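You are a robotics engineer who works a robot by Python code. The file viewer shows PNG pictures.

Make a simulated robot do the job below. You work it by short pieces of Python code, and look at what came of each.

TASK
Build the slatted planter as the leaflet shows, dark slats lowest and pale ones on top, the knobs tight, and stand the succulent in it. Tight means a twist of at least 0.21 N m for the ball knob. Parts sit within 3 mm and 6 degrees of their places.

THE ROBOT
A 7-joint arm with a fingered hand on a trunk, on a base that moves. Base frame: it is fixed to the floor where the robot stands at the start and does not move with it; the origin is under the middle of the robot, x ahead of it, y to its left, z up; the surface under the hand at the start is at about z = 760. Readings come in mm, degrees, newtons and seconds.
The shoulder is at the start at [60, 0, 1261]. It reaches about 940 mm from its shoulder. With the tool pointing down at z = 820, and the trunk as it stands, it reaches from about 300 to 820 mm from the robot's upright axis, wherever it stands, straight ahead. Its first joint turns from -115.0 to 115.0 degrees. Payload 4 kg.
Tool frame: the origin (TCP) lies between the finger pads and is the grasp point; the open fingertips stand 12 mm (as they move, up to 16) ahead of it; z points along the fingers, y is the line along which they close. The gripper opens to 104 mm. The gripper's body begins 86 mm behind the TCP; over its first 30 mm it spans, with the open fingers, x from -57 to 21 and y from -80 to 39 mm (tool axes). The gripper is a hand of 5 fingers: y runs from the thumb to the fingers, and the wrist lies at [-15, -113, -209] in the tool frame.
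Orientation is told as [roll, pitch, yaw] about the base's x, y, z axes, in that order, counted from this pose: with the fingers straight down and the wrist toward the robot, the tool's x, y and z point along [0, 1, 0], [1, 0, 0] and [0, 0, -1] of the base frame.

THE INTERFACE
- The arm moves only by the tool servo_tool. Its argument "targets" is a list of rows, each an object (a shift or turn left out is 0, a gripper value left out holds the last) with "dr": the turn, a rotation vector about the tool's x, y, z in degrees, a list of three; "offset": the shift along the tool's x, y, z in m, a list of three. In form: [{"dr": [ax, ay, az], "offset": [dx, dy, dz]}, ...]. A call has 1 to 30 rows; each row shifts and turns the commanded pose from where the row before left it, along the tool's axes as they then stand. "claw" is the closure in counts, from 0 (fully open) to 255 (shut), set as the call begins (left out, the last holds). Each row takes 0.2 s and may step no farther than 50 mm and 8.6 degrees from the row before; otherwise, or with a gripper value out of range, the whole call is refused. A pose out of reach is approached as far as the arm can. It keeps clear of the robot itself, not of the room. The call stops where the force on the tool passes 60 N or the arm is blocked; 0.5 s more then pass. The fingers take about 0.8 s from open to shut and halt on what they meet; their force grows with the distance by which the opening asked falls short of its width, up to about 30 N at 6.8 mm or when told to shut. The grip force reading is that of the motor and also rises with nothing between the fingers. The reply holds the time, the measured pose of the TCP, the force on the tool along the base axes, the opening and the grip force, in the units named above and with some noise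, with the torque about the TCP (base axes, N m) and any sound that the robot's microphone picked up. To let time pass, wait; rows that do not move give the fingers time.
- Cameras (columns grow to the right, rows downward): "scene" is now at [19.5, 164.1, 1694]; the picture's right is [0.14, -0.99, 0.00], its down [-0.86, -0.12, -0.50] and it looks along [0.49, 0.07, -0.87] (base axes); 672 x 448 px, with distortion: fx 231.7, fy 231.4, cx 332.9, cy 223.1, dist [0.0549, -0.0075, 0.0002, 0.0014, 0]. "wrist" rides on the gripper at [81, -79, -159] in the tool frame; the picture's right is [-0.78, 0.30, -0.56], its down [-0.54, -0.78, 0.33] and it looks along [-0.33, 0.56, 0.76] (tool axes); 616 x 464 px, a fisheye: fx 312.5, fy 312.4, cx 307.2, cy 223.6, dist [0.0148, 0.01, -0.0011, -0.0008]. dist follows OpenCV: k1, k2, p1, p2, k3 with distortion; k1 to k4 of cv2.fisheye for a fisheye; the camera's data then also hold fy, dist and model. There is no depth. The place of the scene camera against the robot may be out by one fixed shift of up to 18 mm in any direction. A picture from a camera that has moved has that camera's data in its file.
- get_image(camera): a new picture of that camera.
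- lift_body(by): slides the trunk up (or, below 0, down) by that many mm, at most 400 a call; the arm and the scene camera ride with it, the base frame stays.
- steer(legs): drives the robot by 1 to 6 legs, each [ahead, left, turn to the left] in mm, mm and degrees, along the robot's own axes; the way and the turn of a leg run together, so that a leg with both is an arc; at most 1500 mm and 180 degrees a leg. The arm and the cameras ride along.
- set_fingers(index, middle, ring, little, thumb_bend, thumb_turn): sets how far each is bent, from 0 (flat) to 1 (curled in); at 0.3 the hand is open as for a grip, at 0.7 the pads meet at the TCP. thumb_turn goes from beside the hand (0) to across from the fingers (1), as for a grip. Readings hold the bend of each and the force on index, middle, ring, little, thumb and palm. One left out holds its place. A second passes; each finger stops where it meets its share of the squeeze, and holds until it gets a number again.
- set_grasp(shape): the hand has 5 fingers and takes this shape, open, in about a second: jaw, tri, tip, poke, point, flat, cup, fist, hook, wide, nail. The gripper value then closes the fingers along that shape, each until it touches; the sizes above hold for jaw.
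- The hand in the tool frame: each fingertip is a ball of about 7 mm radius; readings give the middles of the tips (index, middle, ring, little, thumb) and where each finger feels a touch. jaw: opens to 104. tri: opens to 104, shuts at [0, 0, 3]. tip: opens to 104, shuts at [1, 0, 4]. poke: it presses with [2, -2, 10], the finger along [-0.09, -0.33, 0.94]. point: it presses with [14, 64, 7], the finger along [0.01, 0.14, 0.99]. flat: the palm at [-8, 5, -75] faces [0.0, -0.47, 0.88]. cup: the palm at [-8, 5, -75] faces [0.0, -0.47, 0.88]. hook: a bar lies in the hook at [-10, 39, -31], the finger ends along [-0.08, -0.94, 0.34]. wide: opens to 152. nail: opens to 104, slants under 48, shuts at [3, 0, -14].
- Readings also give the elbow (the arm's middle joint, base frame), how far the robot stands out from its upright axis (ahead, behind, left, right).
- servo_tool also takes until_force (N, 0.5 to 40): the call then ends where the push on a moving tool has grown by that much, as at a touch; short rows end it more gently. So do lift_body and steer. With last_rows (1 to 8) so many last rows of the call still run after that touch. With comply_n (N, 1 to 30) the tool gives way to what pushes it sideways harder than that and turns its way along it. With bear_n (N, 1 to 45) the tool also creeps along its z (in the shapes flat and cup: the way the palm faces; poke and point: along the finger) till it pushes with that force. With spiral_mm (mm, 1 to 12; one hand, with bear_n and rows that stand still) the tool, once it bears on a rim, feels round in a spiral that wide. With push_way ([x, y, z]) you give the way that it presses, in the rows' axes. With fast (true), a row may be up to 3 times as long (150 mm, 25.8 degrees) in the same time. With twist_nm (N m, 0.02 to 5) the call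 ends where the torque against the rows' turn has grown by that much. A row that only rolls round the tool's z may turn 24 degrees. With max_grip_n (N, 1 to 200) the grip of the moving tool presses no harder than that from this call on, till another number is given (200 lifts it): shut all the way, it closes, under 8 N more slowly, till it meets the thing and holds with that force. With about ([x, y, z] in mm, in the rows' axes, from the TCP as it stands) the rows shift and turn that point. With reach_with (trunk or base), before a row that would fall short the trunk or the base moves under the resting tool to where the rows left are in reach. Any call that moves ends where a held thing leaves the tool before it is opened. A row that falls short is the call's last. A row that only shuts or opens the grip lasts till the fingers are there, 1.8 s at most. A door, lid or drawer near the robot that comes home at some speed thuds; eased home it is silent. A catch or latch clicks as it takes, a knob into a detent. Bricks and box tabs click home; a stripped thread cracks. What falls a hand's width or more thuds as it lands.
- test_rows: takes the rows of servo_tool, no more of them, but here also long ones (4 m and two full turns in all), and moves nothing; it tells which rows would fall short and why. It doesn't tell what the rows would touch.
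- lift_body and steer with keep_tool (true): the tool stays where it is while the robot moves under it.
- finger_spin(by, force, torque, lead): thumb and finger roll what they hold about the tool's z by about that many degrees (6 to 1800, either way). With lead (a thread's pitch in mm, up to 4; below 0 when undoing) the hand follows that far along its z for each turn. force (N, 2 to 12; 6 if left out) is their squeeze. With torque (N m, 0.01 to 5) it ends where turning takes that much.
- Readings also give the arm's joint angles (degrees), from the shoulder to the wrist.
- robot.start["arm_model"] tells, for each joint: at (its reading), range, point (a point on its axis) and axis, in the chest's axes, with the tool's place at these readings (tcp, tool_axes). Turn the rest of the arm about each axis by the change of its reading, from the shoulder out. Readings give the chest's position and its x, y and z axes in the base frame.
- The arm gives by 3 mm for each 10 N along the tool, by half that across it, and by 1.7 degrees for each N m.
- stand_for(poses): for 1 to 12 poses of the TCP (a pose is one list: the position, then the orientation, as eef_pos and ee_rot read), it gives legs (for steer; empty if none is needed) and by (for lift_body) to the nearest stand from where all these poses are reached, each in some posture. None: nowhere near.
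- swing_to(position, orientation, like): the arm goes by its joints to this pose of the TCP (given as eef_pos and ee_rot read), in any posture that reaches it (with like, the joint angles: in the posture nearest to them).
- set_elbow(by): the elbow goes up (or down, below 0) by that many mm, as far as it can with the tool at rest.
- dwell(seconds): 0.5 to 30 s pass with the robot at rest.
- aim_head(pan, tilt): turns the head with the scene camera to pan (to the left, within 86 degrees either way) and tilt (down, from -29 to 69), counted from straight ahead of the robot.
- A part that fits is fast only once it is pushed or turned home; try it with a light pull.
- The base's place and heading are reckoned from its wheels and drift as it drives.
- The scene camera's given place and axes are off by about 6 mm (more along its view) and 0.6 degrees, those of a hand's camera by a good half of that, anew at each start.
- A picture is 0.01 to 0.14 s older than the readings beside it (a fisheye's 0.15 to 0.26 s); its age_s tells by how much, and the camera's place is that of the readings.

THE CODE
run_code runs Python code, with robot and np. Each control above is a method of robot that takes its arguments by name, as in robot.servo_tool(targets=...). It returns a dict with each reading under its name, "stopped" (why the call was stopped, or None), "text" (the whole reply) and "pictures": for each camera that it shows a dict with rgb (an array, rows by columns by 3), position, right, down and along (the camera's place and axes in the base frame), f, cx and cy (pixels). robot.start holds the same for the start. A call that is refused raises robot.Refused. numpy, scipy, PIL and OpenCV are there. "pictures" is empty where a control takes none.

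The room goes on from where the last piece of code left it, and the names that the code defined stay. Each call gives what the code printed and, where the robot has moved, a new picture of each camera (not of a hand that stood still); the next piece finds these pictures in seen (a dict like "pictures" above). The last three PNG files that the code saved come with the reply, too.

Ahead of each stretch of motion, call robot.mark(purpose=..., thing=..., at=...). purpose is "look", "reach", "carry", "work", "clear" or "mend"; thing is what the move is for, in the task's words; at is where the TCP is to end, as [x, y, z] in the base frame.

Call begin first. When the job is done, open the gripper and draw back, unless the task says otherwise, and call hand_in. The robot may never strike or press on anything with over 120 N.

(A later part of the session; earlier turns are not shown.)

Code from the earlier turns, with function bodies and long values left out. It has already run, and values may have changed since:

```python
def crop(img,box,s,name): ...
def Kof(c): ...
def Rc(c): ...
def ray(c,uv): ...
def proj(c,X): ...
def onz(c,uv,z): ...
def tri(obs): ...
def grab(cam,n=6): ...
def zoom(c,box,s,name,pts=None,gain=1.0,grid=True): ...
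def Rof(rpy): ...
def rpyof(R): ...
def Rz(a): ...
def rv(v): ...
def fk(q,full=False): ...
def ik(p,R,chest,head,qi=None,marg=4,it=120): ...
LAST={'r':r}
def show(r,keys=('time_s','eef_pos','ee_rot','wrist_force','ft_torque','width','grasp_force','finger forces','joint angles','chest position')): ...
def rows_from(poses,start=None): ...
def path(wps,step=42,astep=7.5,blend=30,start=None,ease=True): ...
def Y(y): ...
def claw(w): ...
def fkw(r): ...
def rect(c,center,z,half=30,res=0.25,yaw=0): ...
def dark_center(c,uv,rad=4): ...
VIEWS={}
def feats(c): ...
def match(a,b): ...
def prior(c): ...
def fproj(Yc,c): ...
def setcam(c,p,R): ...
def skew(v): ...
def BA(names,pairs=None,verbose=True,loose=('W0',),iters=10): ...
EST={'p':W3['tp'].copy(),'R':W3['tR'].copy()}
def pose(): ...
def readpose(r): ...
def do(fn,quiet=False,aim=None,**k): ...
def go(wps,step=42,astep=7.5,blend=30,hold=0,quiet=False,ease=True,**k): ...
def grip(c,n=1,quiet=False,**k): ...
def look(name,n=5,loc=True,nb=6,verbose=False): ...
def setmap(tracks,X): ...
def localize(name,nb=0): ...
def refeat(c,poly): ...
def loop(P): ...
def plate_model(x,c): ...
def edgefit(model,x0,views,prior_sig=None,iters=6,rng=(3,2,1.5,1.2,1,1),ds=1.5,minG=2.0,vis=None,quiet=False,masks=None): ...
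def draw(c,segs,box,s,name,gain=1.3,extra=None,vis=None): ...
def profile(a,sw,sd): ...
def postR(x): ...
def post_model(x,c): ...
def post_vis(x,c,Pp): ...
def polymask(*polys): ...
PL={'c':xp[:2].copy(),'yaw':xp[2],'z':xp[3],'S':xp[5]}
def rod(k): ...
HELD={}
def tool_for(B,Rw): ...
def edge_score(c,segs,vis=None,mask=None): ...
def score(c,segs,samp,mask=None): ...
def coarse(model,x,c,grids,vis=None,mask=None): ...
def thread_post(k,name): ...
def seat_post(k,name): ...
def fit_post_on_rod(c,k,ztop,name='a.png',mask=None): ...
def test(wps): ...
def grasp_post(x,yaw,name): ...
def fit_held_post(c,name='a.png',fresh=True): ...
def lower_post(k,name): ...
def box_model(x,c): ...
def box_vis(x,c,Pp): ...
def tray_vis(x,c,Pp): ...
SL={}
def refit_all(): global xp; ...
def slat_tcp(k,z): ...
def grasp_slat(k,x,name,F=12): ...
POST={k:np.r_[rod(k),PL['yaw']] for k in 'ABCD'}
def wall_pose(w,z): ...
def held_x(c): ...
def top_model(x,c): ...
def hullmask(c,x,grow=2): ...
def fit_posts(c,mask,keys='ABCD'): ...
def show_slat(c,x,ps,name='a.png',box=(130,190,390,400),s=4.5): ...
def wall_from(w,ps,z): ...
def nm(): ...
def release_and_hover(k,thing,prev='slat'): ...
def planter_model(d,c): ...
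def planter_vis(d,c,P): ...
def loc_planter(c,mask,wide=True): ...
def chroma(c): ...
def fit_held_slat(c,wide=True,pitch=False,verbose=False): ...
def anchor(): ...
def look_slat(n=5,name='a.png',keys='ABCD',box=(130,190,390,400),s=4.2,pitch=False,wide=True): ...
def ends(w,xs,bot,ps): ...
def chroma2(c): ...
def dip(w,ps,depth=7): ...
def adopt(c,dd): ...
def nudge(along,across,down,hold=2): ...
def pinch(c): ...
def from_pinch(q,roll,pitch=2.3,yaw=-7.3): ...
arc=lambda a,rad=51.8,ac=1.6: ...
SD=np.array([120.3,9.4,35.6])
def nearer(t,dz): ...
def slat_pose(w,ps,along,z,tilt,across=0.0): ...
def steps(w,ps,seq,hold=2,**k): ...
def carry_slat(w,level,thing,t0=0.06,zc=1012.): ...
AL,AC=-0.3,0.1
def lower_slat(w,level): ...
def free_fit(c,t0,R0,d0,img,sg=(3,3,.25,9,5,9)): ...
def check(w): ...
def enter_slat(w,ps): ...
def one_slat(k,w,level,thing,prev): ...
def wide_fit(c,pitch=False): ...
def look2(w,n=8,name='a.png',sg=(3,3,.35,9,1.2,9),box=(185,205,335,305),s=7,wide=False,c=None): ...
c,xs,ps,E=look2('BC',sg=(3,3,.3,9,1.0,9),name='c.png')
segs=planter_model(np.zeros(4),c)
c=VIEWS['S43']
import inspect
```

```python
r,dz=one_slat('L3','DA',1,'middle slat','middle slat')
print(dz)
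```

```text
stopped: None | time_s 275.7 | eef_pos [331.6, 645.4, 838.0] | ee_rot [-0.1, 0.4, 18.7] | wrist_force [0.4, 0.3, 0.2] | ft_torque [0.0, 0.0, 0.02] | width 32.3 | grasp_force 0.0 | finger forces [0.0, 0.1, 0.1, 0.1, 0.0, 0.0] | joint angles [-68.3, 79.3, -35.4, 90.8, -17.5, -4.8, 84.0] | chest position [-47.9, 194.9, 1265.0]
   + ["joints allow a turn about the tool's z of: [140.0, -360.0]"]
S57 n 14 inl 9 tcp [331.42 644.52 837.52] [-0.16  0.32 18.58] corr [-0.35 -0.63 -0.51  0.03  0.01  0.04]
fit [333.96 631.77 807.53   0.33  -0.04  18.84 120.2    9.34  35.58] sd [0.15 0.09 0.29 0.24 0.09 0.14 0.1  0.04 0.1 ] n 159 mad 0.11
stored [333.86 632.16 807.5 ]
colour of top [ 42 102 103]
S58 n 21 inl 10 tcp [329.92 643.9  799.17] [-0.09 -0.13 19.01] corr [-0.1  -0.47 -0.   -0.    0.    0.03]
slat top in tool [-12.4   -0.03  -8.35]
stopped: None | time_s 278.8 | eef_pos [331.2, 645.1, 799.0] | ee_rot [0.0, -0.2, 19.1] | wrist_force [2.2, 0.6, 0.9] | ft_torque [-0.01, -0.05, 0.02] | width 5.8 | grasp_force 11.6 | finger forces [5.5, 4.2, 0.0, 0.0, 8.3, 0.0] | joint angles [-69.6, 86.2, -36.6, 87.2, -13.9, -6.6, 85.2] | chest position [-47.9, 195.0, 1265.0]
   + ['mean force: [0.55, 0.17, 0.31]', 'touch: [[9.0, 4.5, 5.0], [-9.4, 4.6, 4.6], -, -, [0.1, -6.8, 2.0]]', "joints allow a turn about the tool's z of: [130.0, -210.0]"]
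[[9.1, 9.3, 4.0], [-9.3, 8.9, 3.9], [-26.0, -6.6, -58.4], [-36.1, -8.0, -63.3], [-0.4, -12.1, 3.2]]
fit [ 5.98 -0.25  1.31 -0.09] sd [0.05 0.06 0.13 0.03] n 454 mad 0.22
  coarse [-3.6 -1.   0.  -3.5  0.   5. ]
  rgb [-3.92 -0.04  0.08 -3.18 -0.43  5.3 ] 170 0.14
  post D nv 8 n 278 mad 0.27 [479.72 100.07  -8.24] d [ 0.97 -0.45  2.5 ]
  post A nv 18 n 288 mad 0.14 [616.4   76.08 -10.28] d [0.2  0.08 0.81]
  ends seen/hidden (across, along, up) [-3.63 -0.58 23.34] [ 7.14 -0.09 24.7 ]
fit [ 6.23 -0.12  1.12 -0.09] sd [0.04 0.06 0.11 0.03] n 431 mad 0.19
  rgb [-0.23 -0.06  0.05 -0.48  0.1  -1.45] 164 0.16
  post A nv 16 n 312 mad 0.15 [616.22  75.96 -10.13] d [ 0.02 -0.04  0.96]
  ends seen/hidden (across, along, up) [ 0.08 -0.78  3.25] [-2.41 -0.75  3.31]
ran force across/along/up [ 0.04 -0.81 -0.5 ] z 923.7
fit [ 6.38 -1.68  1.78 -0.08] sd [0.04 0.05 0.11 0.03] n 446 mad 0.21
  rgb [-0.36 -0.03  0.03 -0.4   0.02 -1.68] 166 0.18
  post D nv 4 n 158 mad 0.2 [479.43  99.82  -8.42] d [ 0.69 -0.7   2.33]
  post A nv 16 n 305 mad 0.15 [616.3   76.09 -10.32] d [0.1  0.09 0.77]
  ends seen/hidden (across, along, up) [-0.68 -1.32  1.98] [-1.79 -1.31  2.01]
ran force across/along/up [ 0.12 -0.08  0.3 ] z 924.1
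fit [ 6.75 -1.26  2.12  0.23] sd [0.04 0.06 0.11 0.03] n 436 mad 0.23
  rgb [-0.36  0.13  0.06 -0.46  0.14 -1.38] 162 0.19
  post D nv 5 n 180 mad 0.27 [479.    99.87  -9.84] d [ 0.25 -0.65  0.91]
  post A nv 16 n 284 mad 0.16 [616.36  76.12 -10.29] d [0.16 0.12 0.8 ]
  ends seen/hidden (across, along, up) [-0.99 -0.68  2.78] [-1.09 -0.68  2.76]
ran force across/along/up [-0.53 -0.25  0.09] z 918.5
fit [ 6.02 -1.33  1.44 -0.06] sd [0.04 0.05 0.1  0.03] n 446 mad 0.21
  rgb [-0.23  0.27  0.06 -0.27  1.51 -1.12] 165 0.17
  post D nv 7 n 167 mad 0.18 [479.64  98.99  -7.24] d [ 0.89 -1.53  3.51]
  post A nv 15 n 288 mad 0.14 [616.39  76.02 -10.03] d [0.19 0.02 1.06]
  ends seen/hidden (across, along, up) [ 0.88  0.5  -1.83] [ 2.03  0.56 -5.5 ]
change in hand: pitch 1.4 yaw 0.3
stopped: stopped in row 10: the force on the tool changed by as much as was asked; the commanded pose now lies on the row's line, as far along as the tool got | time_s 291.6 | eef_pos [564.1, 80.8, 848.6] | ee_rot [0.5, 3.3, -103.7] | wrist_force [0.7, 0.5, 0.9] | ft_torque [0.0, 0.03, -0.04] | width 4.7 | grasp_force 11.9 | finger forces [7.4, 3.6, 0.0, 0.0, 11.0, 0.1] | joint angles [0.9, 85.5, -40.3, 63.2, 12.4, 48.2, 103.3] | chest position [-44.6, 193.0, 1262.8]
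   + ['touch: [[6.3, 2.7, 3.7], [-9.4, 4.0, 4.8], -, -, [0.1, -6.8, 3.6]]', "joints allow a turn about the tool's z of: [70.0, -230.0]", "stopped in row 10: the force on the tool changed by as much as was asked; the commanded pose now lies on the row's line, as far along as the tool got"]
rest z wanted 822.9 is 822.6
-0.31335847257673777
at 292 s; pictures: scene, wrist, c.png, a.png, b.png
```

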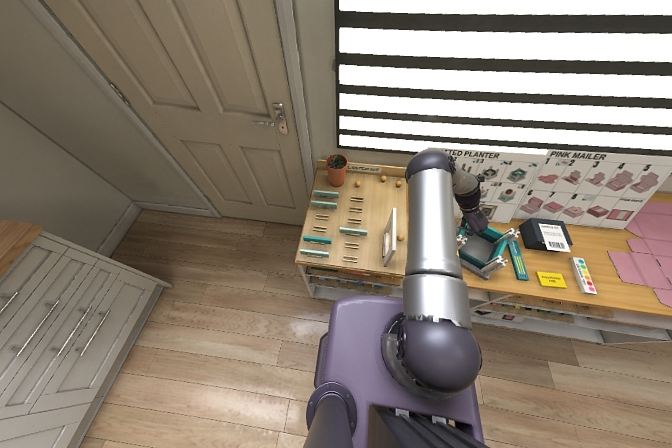

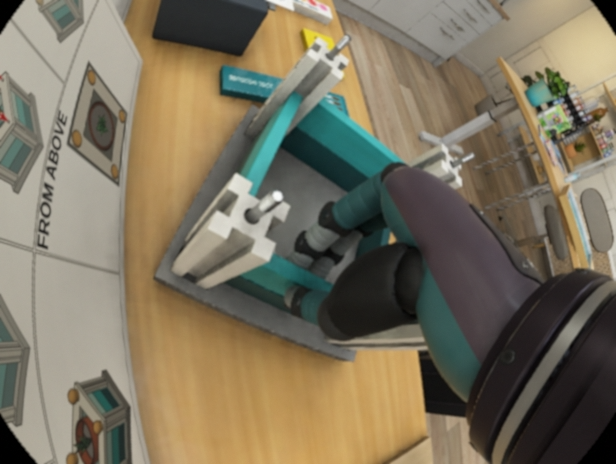

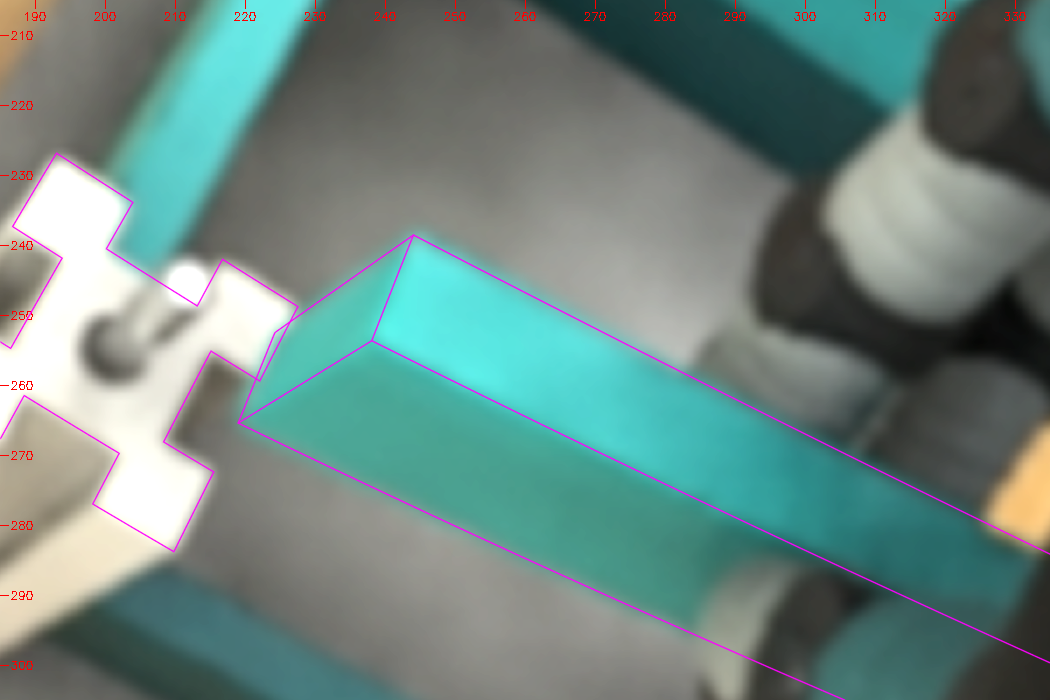

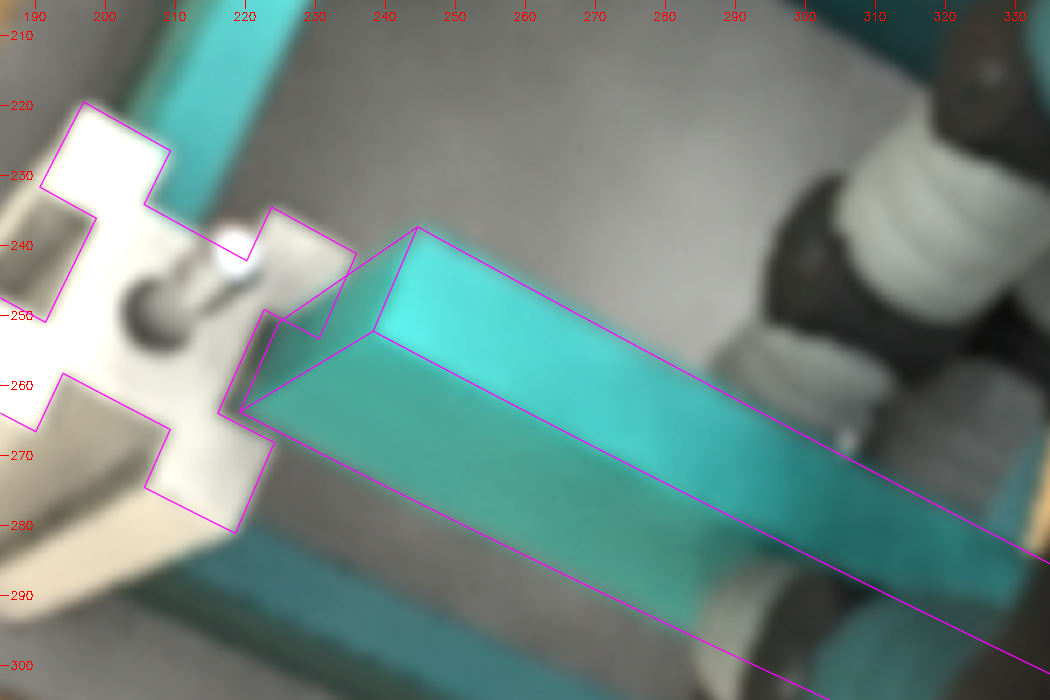

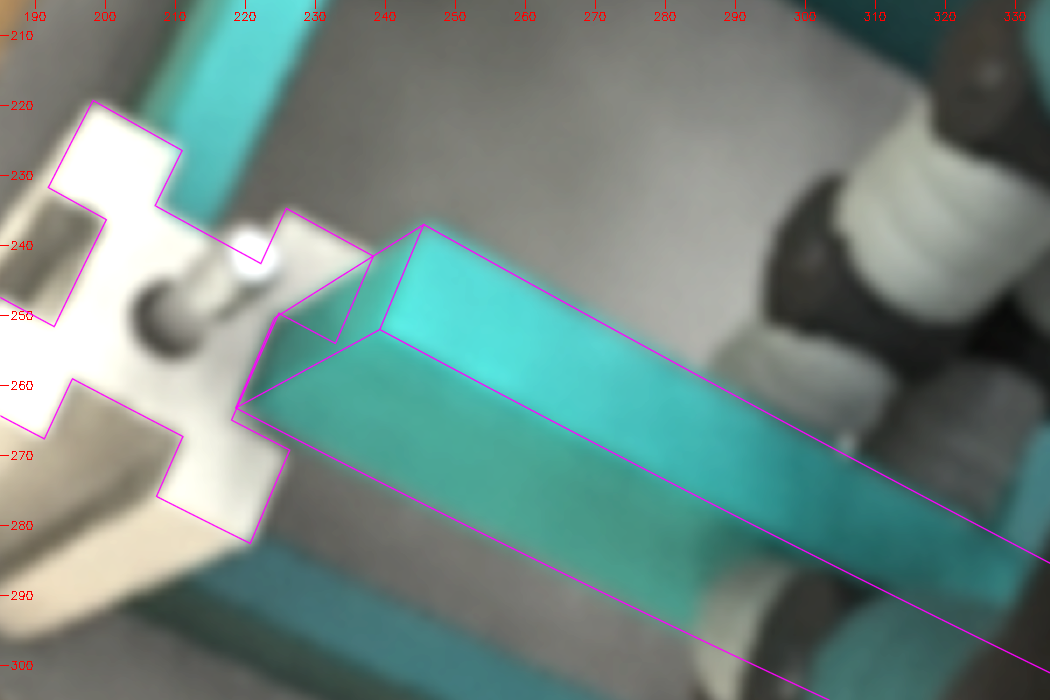

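```python
r,dz=one_slat('L4','CD',1,'middle slat','middle slat')
print(dz)
```

```text
stopped: None | time_s 299.3 | eef_pos [270.7, 624.2, 843.2] | ee_rot [0.3, 0.2, 18.9] | wrist_force [0.1, -0.2, -0.3] | ft_torque [0.01, -0.01, 0.01] | width 31.1 | grasp_force 0.0 | finger forces [0.0, 0.0, 0.0, 0.1, 0.0, 0.1] | joint angles [-79.5, 78.9, -38.0, 100.8, -12.5, -8.6, 87.6] | chest position [-48.3, 194.6, 1264.6]
   + ["joints allow a turn about the tool's z of: [150.0, -200.0]"]
S65 n 26 inl 20 tcp [270.4  623.49 842.72] [ 0.29  0.18 18.8 ] corr [-0.2  -0.39 -0.37  0.02  0.02  0.03]
fit [275.32 612.07 807.55   0.3   -0.05  18.81 120.2    9.35  35.58] sd [0.15 0.1  0.29 0.25 0.09 0.14 0.1  0.04 0.1 ] n 159 mad 0.1
stored [275.16 612.18 807.5 ]
colour of top [ 44 110 111]
S66 n 24 inl 15 tcp [271.05 624.93 800.11] [-0.12 -0.34 18.83] corr [ 0.06 -0.24  0.55 -0.03 -0.02  0.01]
slat top in tool [-13.95  -0.44  -7.46]
stopped: None | time_s 302.7 | eef_pos [271.3, 625.6, 799.0] | ee_rot [0.0, -0.4, 19.0] | wrist_force [1.9, 1.7, -0.3] | ft_torque [0.02, -0.04, 0.02] | width 5.8 | grasp_force 12.3 | finger forces [5.7, 5.9, 0.0, 0.0, 10.7, 0.1] | joint angles [-80.3, 86.7, -38.2, 95.7, -8.4, -9.0, 88.7] | chest position [-48.2, 194.6, 1264.6]
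   + ['mean force: [0.28, 0.38, 0.05]', 'touch: [[9.0, 5.6, 3.7], [-9.1, 4.7, 4.2], -, -, [0.3, -5.3, 2.1]]', "joints allow a turn about the tool's z of: [150.0, -120.0]"]
[[9.3, 10.4, 3.5], [-8.6, 10.5, 4.3], [-25.4, -7.7, -62.2], [-35.5, -7.7, -67.7], [0.1, -10.5, 2.9]]
fit [-0.03 -0.06  1.25  0.17] sd [0.06 0.05 0.12 0.03] n 409 mad 0.17
  coarse [-2.   0.   0.  -1.5  0.  -1. ]
  rgb [-1.99  0.44  0.35 -1.83 -0.3  -0.05] 174 0.15
  post C nv 8 n 268 mad 0.21 [454.77 -36.74  -9.26] d [0.37 0.06 0.94]
  post D nv 18 n 271 mad 0.15 [479.68 100.29 -10.55] d [ 0.93 -0.23  0.19]
  ends seen/hidden (across, along, up) [-0.9   1.23 24.34] [-1.82  1.23 25.44]
fit [ 0.58  0.19 -0.23  0.16] sd [0.05 0.05 0.11 0.03] n 433 mad 0.19
  rgb [-0.09 -0.04  0.08 -0.06 -0.1  -0.04] 168 0.13
  post C nv 8 n 241 mad 0.21 [454.71 -36.63  -9.34] d [0.31 0.17 0.86]
  post D nv 15 n 265 mad 0.17 [479.44 100.19 -10.49] d [ 0.69 -0.33  0.26]
  ends seen/hidden (across, along, up) [-2.09  0.39  5.42] [-1.92  0.39  5.36]
ran force across/along/up [ 0.03 -0.2  -0.3 ] z 923.2
fit [ 1.37 -0.    0.33  0.13] sd [0.05 0.05 0.1  0.03] n 442 mad 0.16
  rgb [-0.06 -0.04  0.08 -0.04 -0.22 -0.04] 167 0.13
  post C nv 8 n 247 mad 0.14 [454.73 -36.71  -9.37] d [0.33 0.09 0.83]
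  post D nv 16 n 271 mad 0.17 [479.5  100.24 -10.5 ] d [ 0.75 -0.28  0.25]
  ends seen/hidden (across, along, up) [-0.88 -0.56  2.23] [-0.64 -0.56  2.44]
ran force across/along/up [-0.06 -0.06 -0.16] z 916.0
fit [0.04 0.83 1.51 0.23] sd [0.05 0.04 0.09 0.03] n 426 mad 0.18
  rgb [-0.21  0.1   0.3  -0.02  0.13 -0.09] 174 0.14
  post C nv 8 n 258 mad 0.19 [454.93 -36.82  -9.4 ] d [ 0.53 -0.02  0.8 ]
  post D nv 15 n 291 mad 0.17 [479.73 100.23 -10.65] d [ 0.98 -0.29  0.1 ]
  ends seen/hidden (across, along, up) [ 1.22 -0.4  -5.03] [ 1.07 -0.4  -6.18]
change in hand: pitch 0.3 yaw -0.1
stopped: stopped in row 9: the force on the tool changed by as much as was asked; the commanded pose now lies on the row's line, as far along as the tool got | time_s 314.3 | eef_pos [473.1, 43.7, 848.8] | ee_rot [0.7, 2.0, -9.7] | wrist_force [-0.6, 0.1, 1.4] | ft_torque [0.0, -0.01, -0.03] | width 6.2 | grasp_force 11.4 | finger forces [5.2, 5.8, 0.0, 0.1, 11.7, 0.0] | joint angles [7.2, 81.1, -43.6, 101.7, -40.0, -46.7, 67.0] | chest position [-46.5, 192.3, 1263.5]
   + ['touch: [[9.9, 5.0, 3.4], [-7.9, 4.0, 2.8], -, -, [0.3, -5.6, 2.7]]', "joints allow a turn about the tool's z of: [200.0, -300.0]", "stopped in row 9: the force on the tool changed by as much as was asked; the commanded pose now lies on the row's line, as far along as the tool got"]
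rest z wanted 822.9 is 821.2
-1.6816522842269706
at 314 s; pictures: scene, wrist, c.png, a.png, b.png
```

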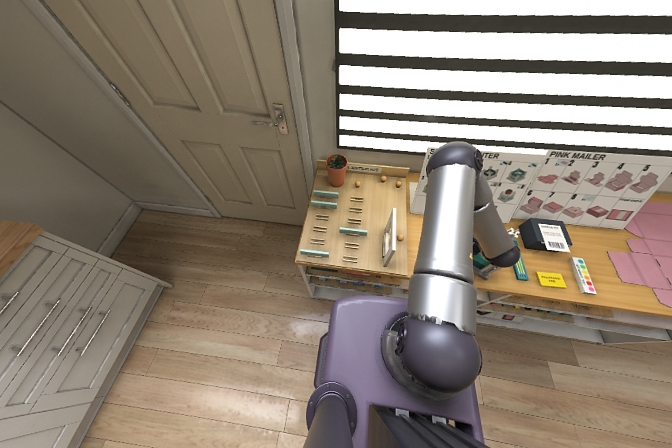

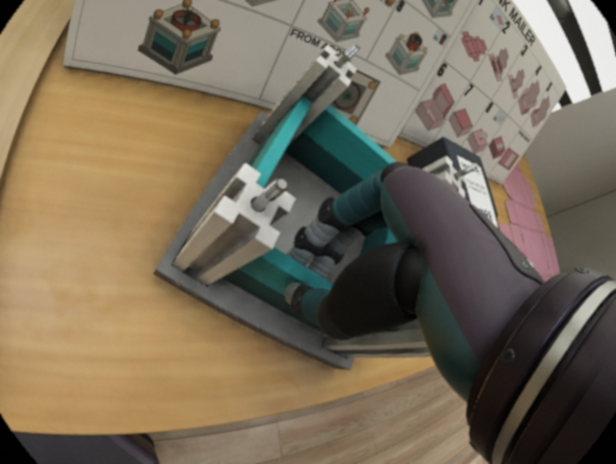

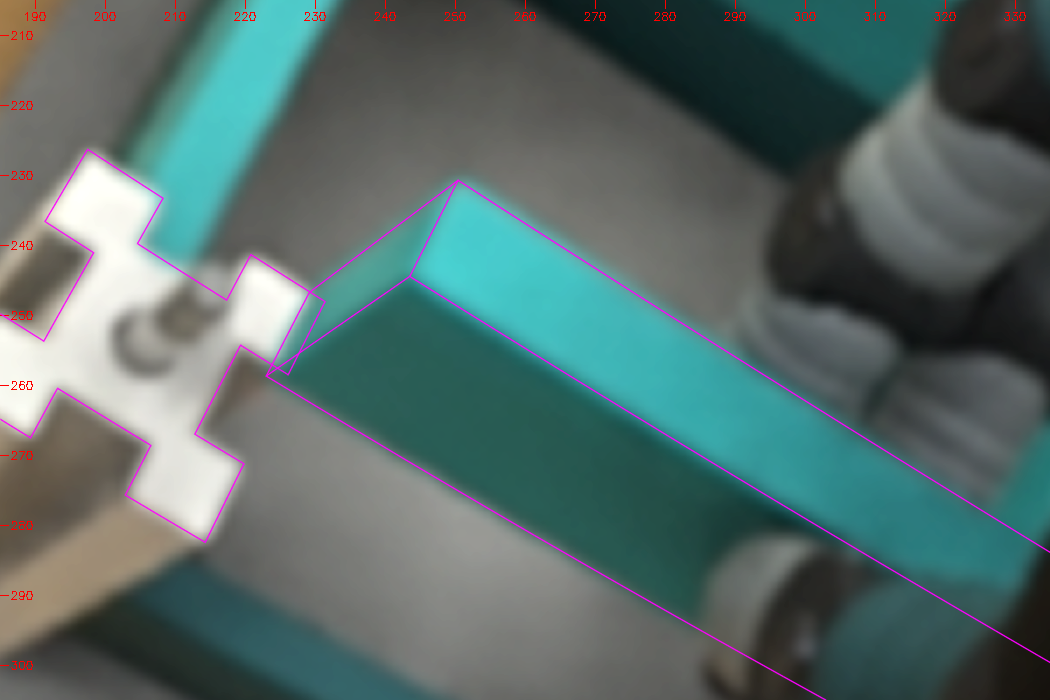

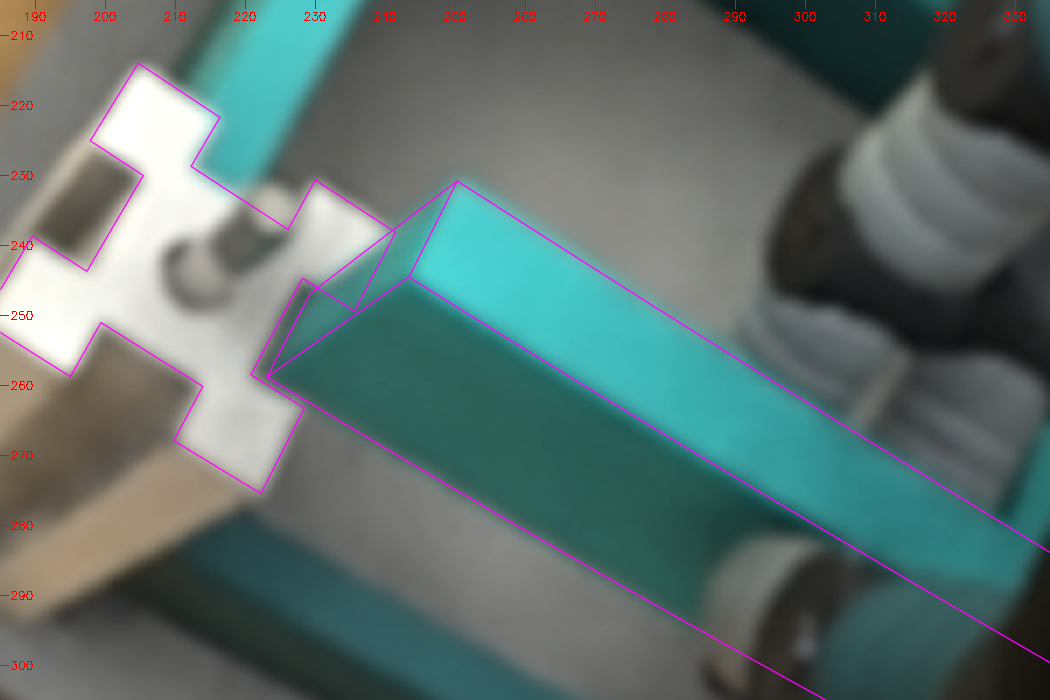

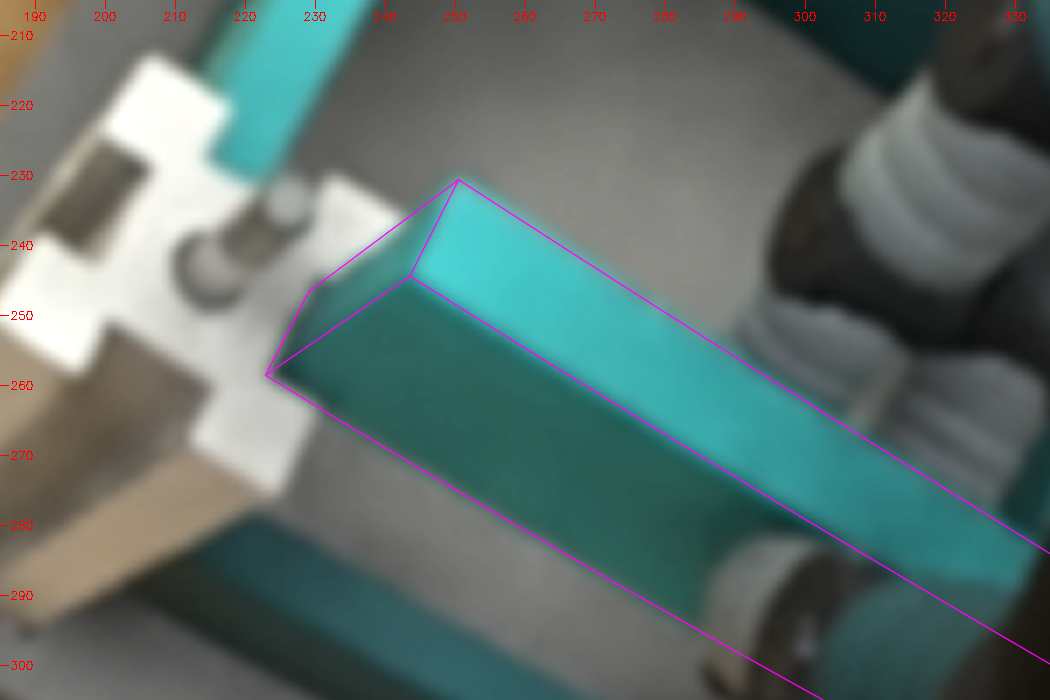

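```python
print(POST)
POST['D']=np.array([479.3,100.3,-10.5]); POST['C']=np.array([454.55,-36.75,-9.5])
def first_half(k,w,level,thing,prev):
    x=release_and_hover(k,thing,prev)
    r=grasp_slat(k,x,nm()); 
    HELD['top']=HELD['top']+[0,0,-2.0]; HELD['b']=HELD['top']-SD[2]*HELD['R'][:,2]; anchor()
    assert 2<r['width']<12
    return carry_slat(w,level,thing)
def second_half(w,level,ps):
    r,dp=enter_slat(w,ps)
    if r is not None and abs(dp)<1.6 and np.abs(LAST['F']).max()<1.3: return lower_slat(w,level)
    print('NOT LOWERED'); return r,None
c,xs,ps,E=first_half('R3','AB',2,'pale slat','middle slat')
```

```text
{'A': array([616.2 ,  76.  , -11.08]), 'B': array([591.55, -61.2 ,  -9.73]), 'C': array([454.4, -36.8, -10.2]), 'D': array([478.75, 100.52, -10.75])}
stopped: None | time_s 321.6 | eef_pos [379.0, 503.5, 836.7] | ee_rot [-0.3, 0.2, 18.6] | wrist_force [0.3, -0.2, -0.2] | ft_torque [-0.01, 0.01, 0.02] | width 32.2 | grasp_force 0.0 | finger forces [0.1, 0.0, 0.0, 0.1, 0.1, 0.0] | joint angles [-57.5, 79.3, -37.6, 106.5, -14.3, -26.8, 71.3] | chest position [-47.8, 194.3, 1262.7]
   + ["joints allow a turn about the tool's z of: [180.0, -210.0]"]
S72 n 63 inl 44 tcp [378.64 502.42 836.82] [-0.23  0.17 18.6 ] corr [-0.49 -0.07 -0.72  0.02  0.02  0.01]
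fit [381.57 490.1  807.68   0.45  -0.02  19.07 120.2    9.4   35.6 ] sd [0.15 0.09 0.29 0.24 0.09 0.15 0.1  0.04 0.1 ] n 158 mad 0.21
stored [381.69 490.34 807.5 ]
colour of top [116 141 138]
S73 n 51 inl 26 tcp [378.71 501.4  799.84] [-0.2  -0.31 19.08] corr [ 0.04  0.17 -0.04  0.02 -0.02 -0.01]
slat top in tool [-11.63  -1.19  -8.09]
stopped: None | time_s 324.6 | eef_pos [378.8, 501.2, 799.4] | ee_rot [-0.2, -0.3, 19.1] | wrist_force [1.6, 0.3, 0.0] | ft_torque [0.01, 0.02, 0.02] | width 4.1 | grasp_force 12.0 | finger forces [4.3, 6.1, 0.0, 0.0, 10.4, 0.0] | joint angles [-58.6, 86.5, -37.8, 102.7, -10.6, -28.7, 72.7] | chest position [-47.8, 194.3, 1262.3]
   + ['mean force: [0.1, -0.03, 0.14]', 'touch: [[9.5, 6.4, 4.2], [-7.9, 5.2, 4.5], -, -, [1.0, -5.6, 3.1]]', "joints allow a turn about the tool's z of: [180.0, -150.0]"]
[[9.0, 9.7, 4.6], [-8.3, 9.4, 3.6], [-25.4, -7.1, -57.7], [-36.3, -7.8, -64.0], [-0.5, -9.5, 3.1]]
fit [ 1.44 -0.23  0.4   0.16] sd [0.05 0.03 0.1  0.03] n 417 mad 0.25
  coarse [-2.   1.   0.  -1.5  0.  -2. ]
  rgb [-2.26  1.12  0.38 -0.94  0.32 -2.07] 186 0.14
  post A nv 18 n 246 mad 0.17 [616.21  76.01  -9.76] d [0.01 0.01 1.32]
  post B nv 8 n 200 mad 0.19 [590.65 -61.34  -9.35] d [-0.9  -0.14  0.38]
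  ends seen/hidden (across, along, up) [ 0.59  1.36 24.76] [-4.14  1.46 24.38]
at 330 s; pictures: scene, wrist, c.png
```

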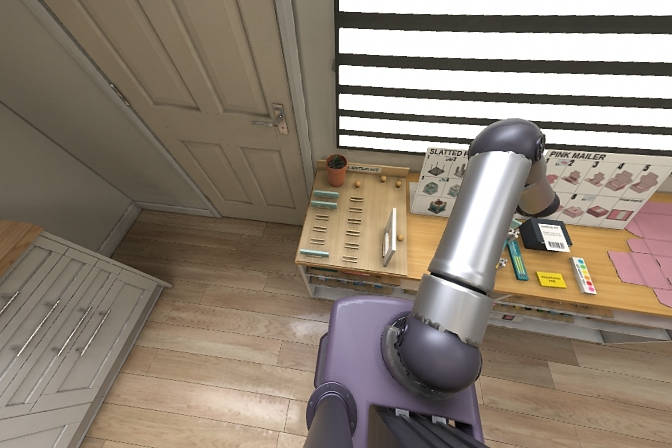

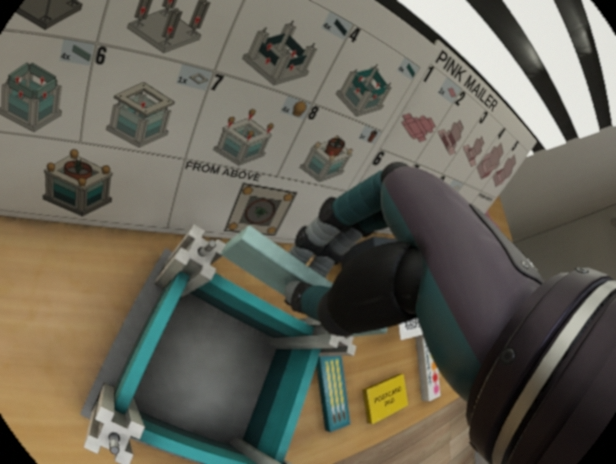

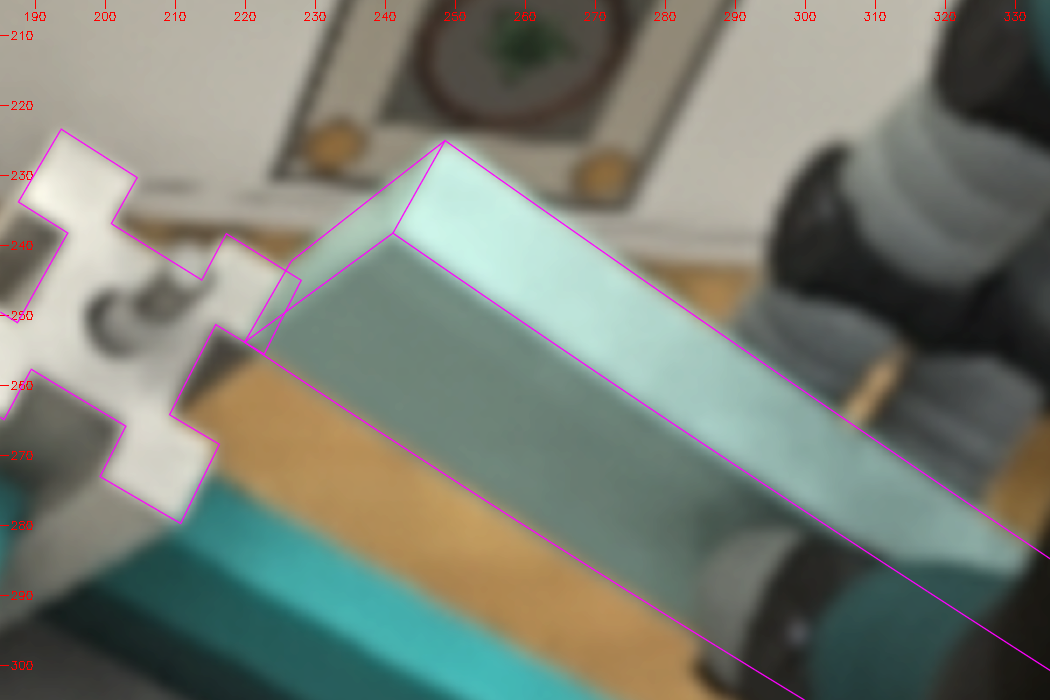

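```python
r,dz=second_half('AB',2,ps); print(dz)
```

```text
fit [ 0.18 -0.79 -0.78  0.16] sd [0.04 0.03 0.08 0.03] n 434 mad 0.19
  rgb [-0.25 -0.16  0.11 -1.23  0.12  0.38] 177 0.16
  post A nv 17 n 264 mad 0.24 [616.34  76.26 -10.23] d [0.14 0.26 0.86]
  post B nv 9 n 223 mad 0.21 [591.31 -61.51  -8.59] d [-0.24 -0.31  1.14]
  ends seen/hidden (across, along, up) [1.03 0.13 6.09] [2.15 0.13 6.27]
ran force across/along/up [-0.2  -0.04  0.7 ] z 923.7
fit [ 0.58 -0.28  0.85  0.12] sd [0.05 0.03 0.08 0.03] n 430 mad 0.26
  rgb [-0.29 -0.09  0.13 -1.13  0.26  0.4 ] 178 0.17
  post A nv 16 n 271 mad 0.25 [616.23  75.92 -10.56] d [ 0.03 -0.08  0.52]
  post B nv 8 n 205 mad 0.17 [590.67 -61.14  -9.19] d [-0.88  0.06  0.54]
  ends seen/hidden (across, along, up) [ 0.05 -0.8   2.52] [ 0.27 -0.79  1.19]
ran force across/along/up [ 0.36 -2.41  2.15] z 915.9
fit [ 1.44 -0.86 -0.26  0.15] sd [0.05 0.03 0.08 0.03] n 425 mad 0.17
  rgb [-0.79  0.2   0.24  3.41  4.27  0.99] 149 0.33
  post A nv 15 n 249 mad 0.2 [616.34  76.22 -10.35] d [0.14 0.22 0.74]
  post B nv 8 n 202 mad 0.14 [590.81 -61.92  -9.39] d [-0.74 -0.72  0.34]
  ends seen/hidden (across, along, up) [-4.26  1.1  -0.91] [-2.95  1.39 -9.25]
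change in hand: pitch 4.0 yaw 0.6
NOT LOWERED
None
at 333 s; pictures: scene, wrist, a.png, b.png
```

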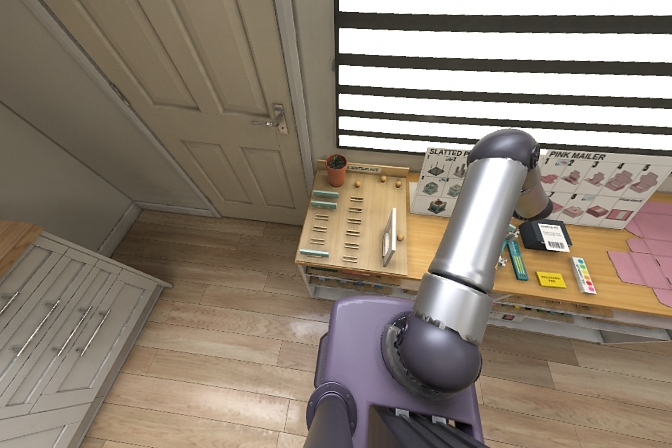

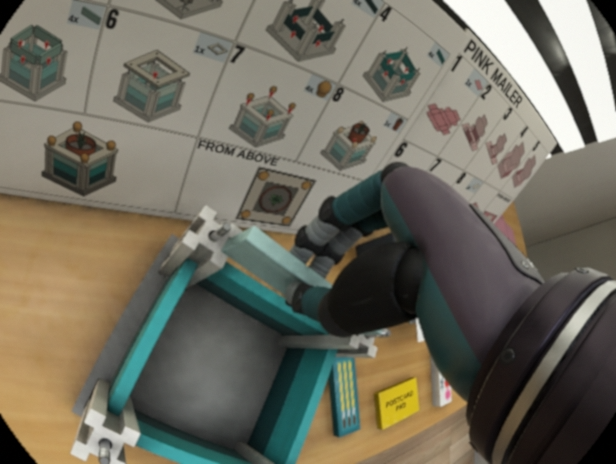

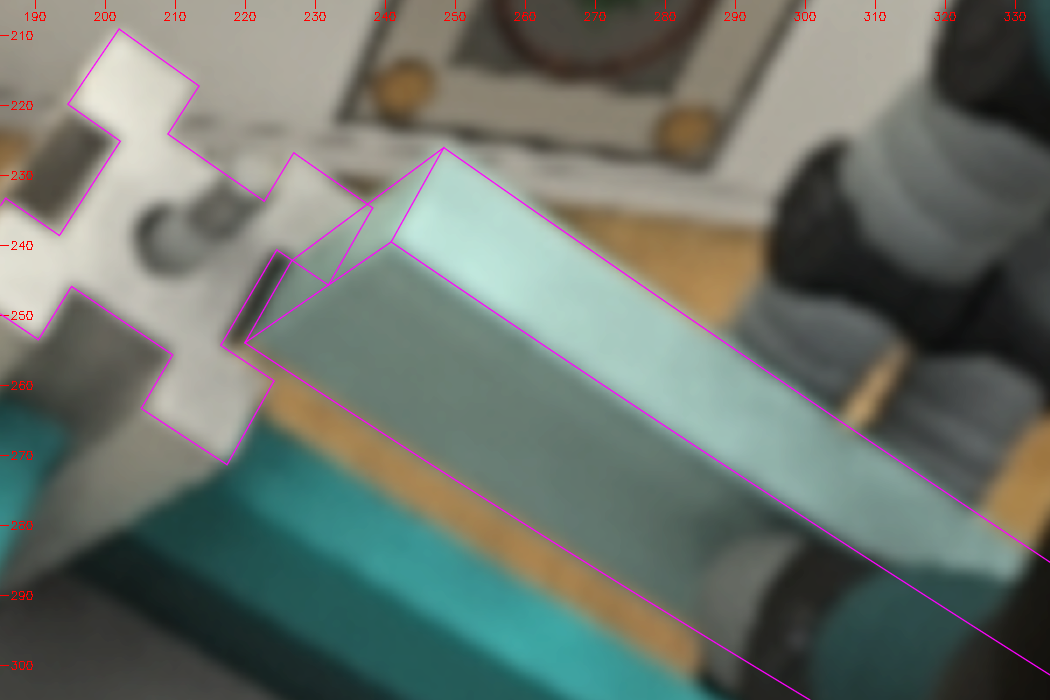

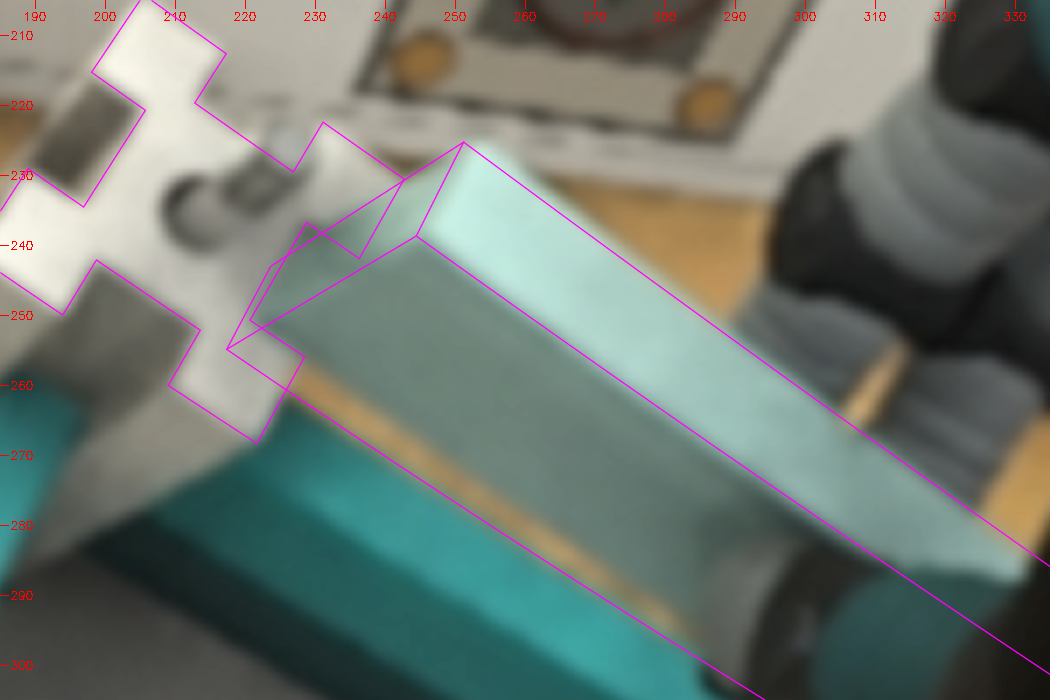

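```python
sv=dict(HELD)
c,xs,ps,E=look2('AB',n=10,wide='pitch',sg=(3,3,.35,9,3,9),name='a.png')
zoom(c,(200,205,290,275),12,'b.png',gain=1.2)
```

```text
fit [ 1.44 -0.85 -0.25  0.16] sd [0.05 0.03 0.08 0.03] n 423 mad 0.17
  coarse [-3.6  0.   0.   2.5  6.  -5. ]
  rgb [-3.71 -0.19  0.07  1.75  5.08 -5.74] 131 0.36
  post A nv 15 n 250 mad 0.19 [616.34  76.22 -10.35] d [0.14 0.22 0.73]
  ends seen/hidden (across, along, up) [-0.91  0.78 -0.7 ] [-13.77   1.83  -9.95]
at 333 s; pictures: a.png, b.png
```

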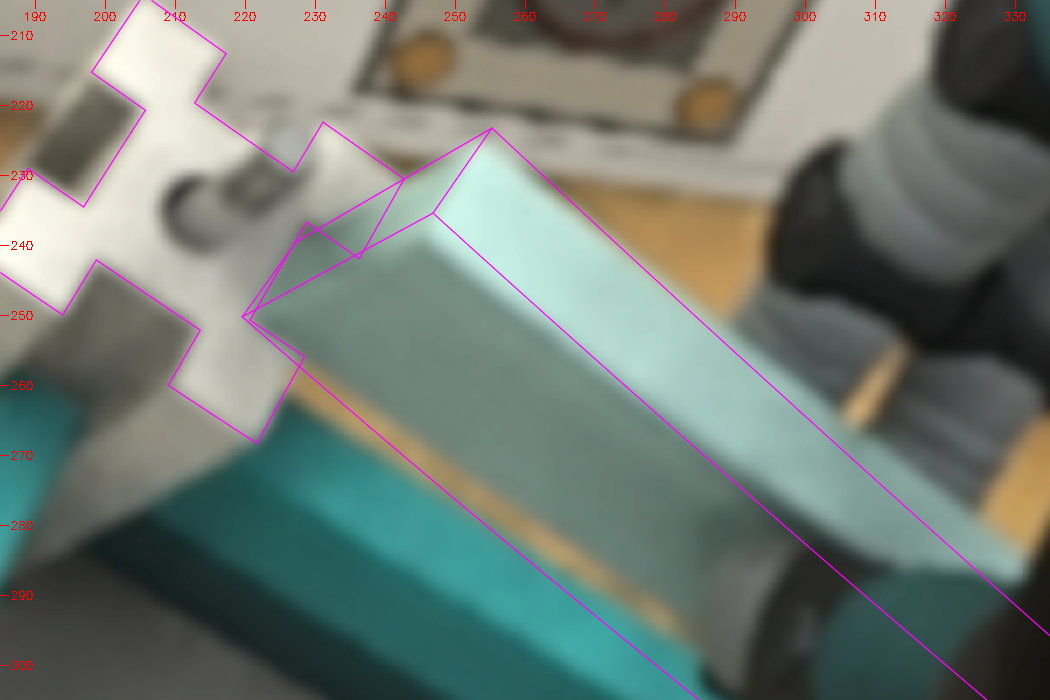

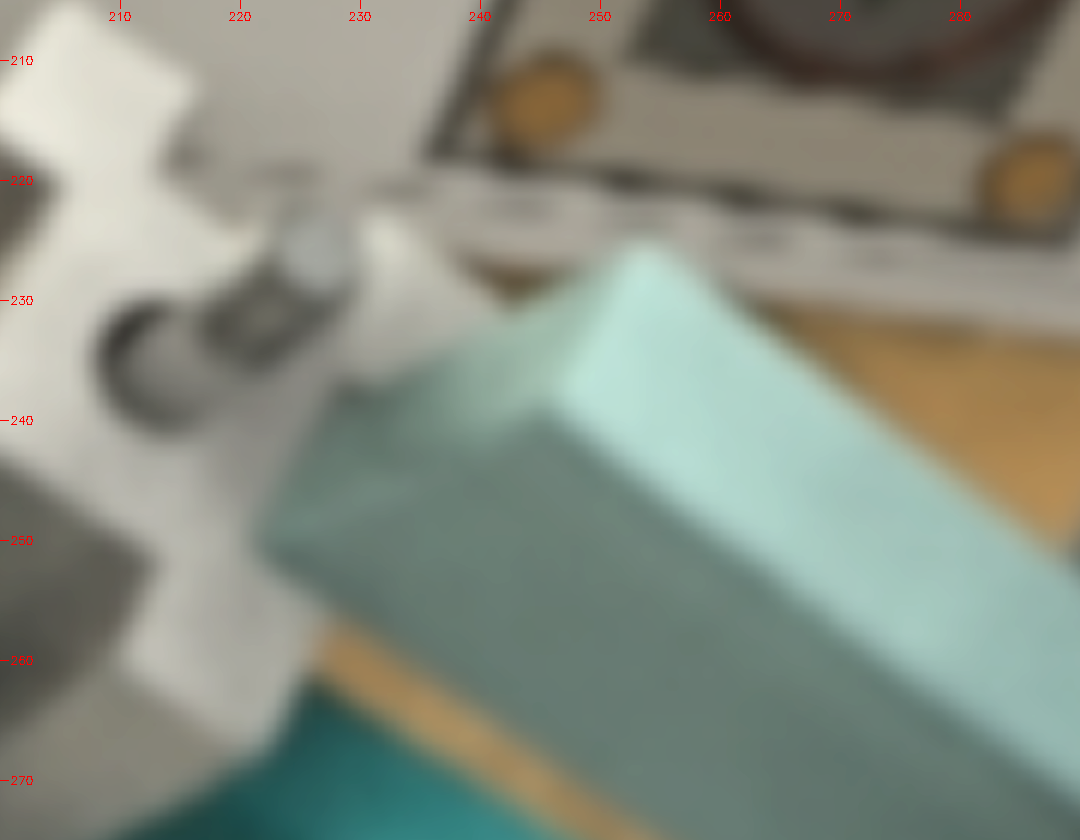

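```python
HELD.update(sv)
res=[]
for pt_ in (2,3.5,5,6.5):
  for ro in (-3,-1,1):
    for ac in (-1,0.5):
      import io,contextlib
      with contextlib.redirect_stdout(io.StringIO()):
        d_,x_=free_fit(c,HELD['t0'],HELD['R0'],np.array([ac,0,0,ro,pt_,0.5]),c,sg=(3,3,.5,9,9,9))
      res.append((len(LAST['e']),np.median(np.abs(LAST['e'])),d_,x_))
res.sort(key=lambda t:-t[0]/(0.1+t[1]))
for t in res[:6]: print(t[0],round(t[1],2),t[2])
xs=res[0][3]; bot=xs[:3]-SD[2]*postR(xs)[:,2]; E=ends('AB',xs,bot,ps); show_slat(c,xs,ps,name='a.png',box=(185,205,335,305),s=7)
```

```text
175 0.14 [-0.25 -0.21  0.54 -1.69  5.09  0.66]
178 0.14 [-0.26 -0.21  0.56 -1.7   5.09  0.65]
178 0.14 [-0.25 -0.21  0.54 -1.7   5.07  0.65]
178 0.14 [-0.26 -0.21  0.56 -1.7   5.08  0.65]
177 0.14 [-0.25 -0.21  0.54 -1.69  5.11  0.66]
177 0.14 [-0.25 -0.21  0.55 -1.69  5.11  0.66]
  ends seen/hidden (across, along, up) [-1.05  0.97 -0.07] [-0.84  1.38 -9.95]
at 333 s; pictures: a.png
```

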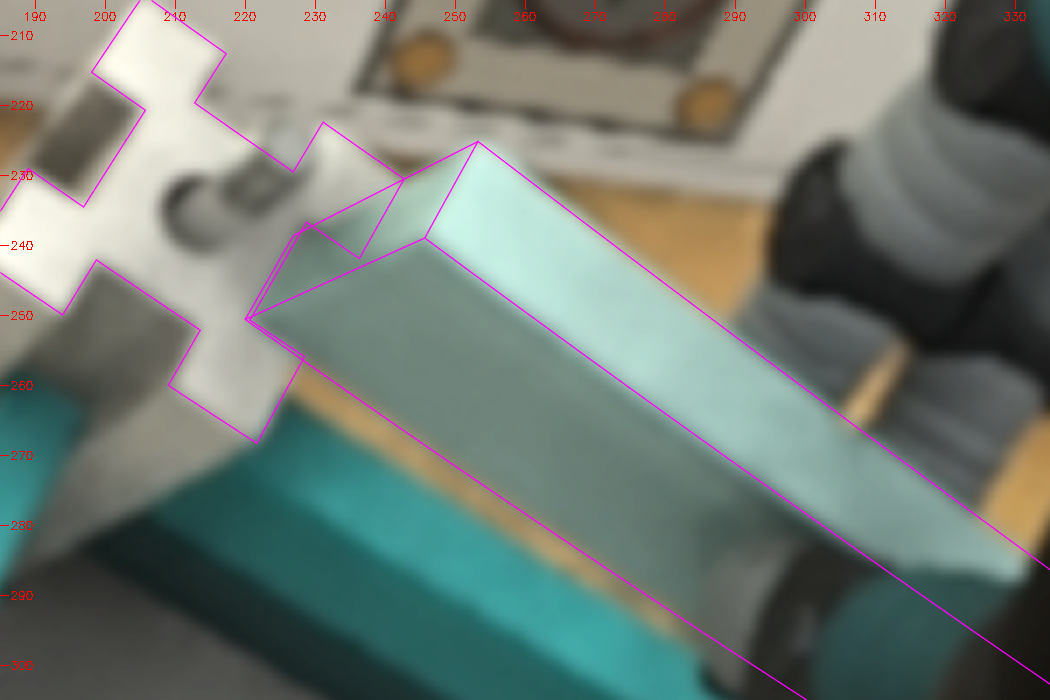

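```python
def set_held(c,xs,dd):
    Rw=postR(xs); bot=xs[:3]-SD[2]*Rw[:,2]; p,R=c['tp'],c['tR']
    HELD.update(top=R.T@(xs[:3]-p),R=R.T@Rw,b=R.T@(bot-p),n=170,d=dd); EST['p'],EST['R']=p.copy(),R.copy()
set_held(c,xs,res[0][2])
robot.mark(purpose="mend",thing='pale slat',at=tool_for(*wall_pose('AB',PL['z']+72))[0].round(1).tolist())
AL=-0.45
r,dz=second_half('AB',2,ps); print(dz)
```

```text
fit [ 1.27 -0.28  0.41  0.07] sd [0.05 0.03 0.08 0.03] n 394 mad 0.21
  rgb [-0.32  0.04  0.07  0.08 -0.17  1.06] 160 0.15
  post A nv 15 n 322 mad 0.21 [616.44  76.25  -9.84] d [0.24 0.25 1.25]
  post B nv 8 n 187 mad 0.19 [591.12 -61.37  -8.79] d [-0.43 -0.17  0.95]
  ends seen/hidden (across, along, up) [-1.28  2.33  3.17] [1.21 2.36 3.26]
ran force across/along/up [ 0.04 -0.2   0.4 ] z 923.2
fit [1.32 0.47 1.19 0.14] sd [0.05 0.04 0.08 0.03] n 329 mad 0.25
  rgb [-0.34  1.01  0.09  0.39 -0.19  1.33] 167 0.15
  post A nv 16 n 327 mad 0.21 [616.36  75.97  -9.63] d [ 0.16 -0.03  1.45]
  post B nv 8 n 154 mad 0.17 [591.5  -59.9   -3.19] d [-0.05  1.3   6.54]
  ends seen/hidden (across, along, up) [-0.17 -0.71  1.91] [-0.1  -0.71  2.45]
ran force across/along/up [-0.24 -0.03  0.16] z 915.5
fit [ 1.51 -0.35  0.04  0.11] sd [0.05 0.04 0.08 0.03] n 318 mad 0.3
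  rgb [-0.42  1.21  0.31  0.3  -0.4   1.91] 168 0.13
  post A nv 15 n 326 mad 0.23 [616.34  75.99  -9.63] d [ 0.14 -0.01  1.46]
  post B nv 8 n 185 mad 0.15 [590.74 -61.01  -8.74] d [-0.81  0.19  0.99]
  ends seen/hidden (across, along, up) [-0.09 -0.24 -4.15] [ 1.19 -0.24 -3.79]
change in hand: pitch -0.2 yaw 0.6
stopped: stopped in row 4: the force on the tool changed by as much as was asked; the commanded pose now lies on the row's line, as far along as the tool got | time_s 338.4 | eef_pos [610.8, 17.8, 898.4] | ee_rot [-5.2, 2.2, -9.7] | wrist_force [-0.8, 0.0, 1.1] | ft_torque [-0.06, 0.0, 0.04] | width 4.0 | grasp_force 11.9 | finger forces [3.8, 7.7, 0.0, 0.1, 12.0, 0.0] | joint angles [15.4, 74.6, -36.5, 77.1, -75.3, -23.7, 93.4] | chest position [-46.3, 192.4, 1262.8]
   + ['touch: [[9.0, 4.7, 2.5], [-7.8, 3.7, 4.2], -, -, [-0.2, -5.1, 3.1]]', "joints allow a turn about the tool's z of: [10.0, -90.0]", "stopped in row 4: the force on the tool changed by as much as was asked; the commanded pose now lies on the row's line, as far along as the tool got"]
rest z wanted 858.5 is 873.6
15.100565650764793
at 338 s; pictures: scene, wrist, a.png, b.png
```

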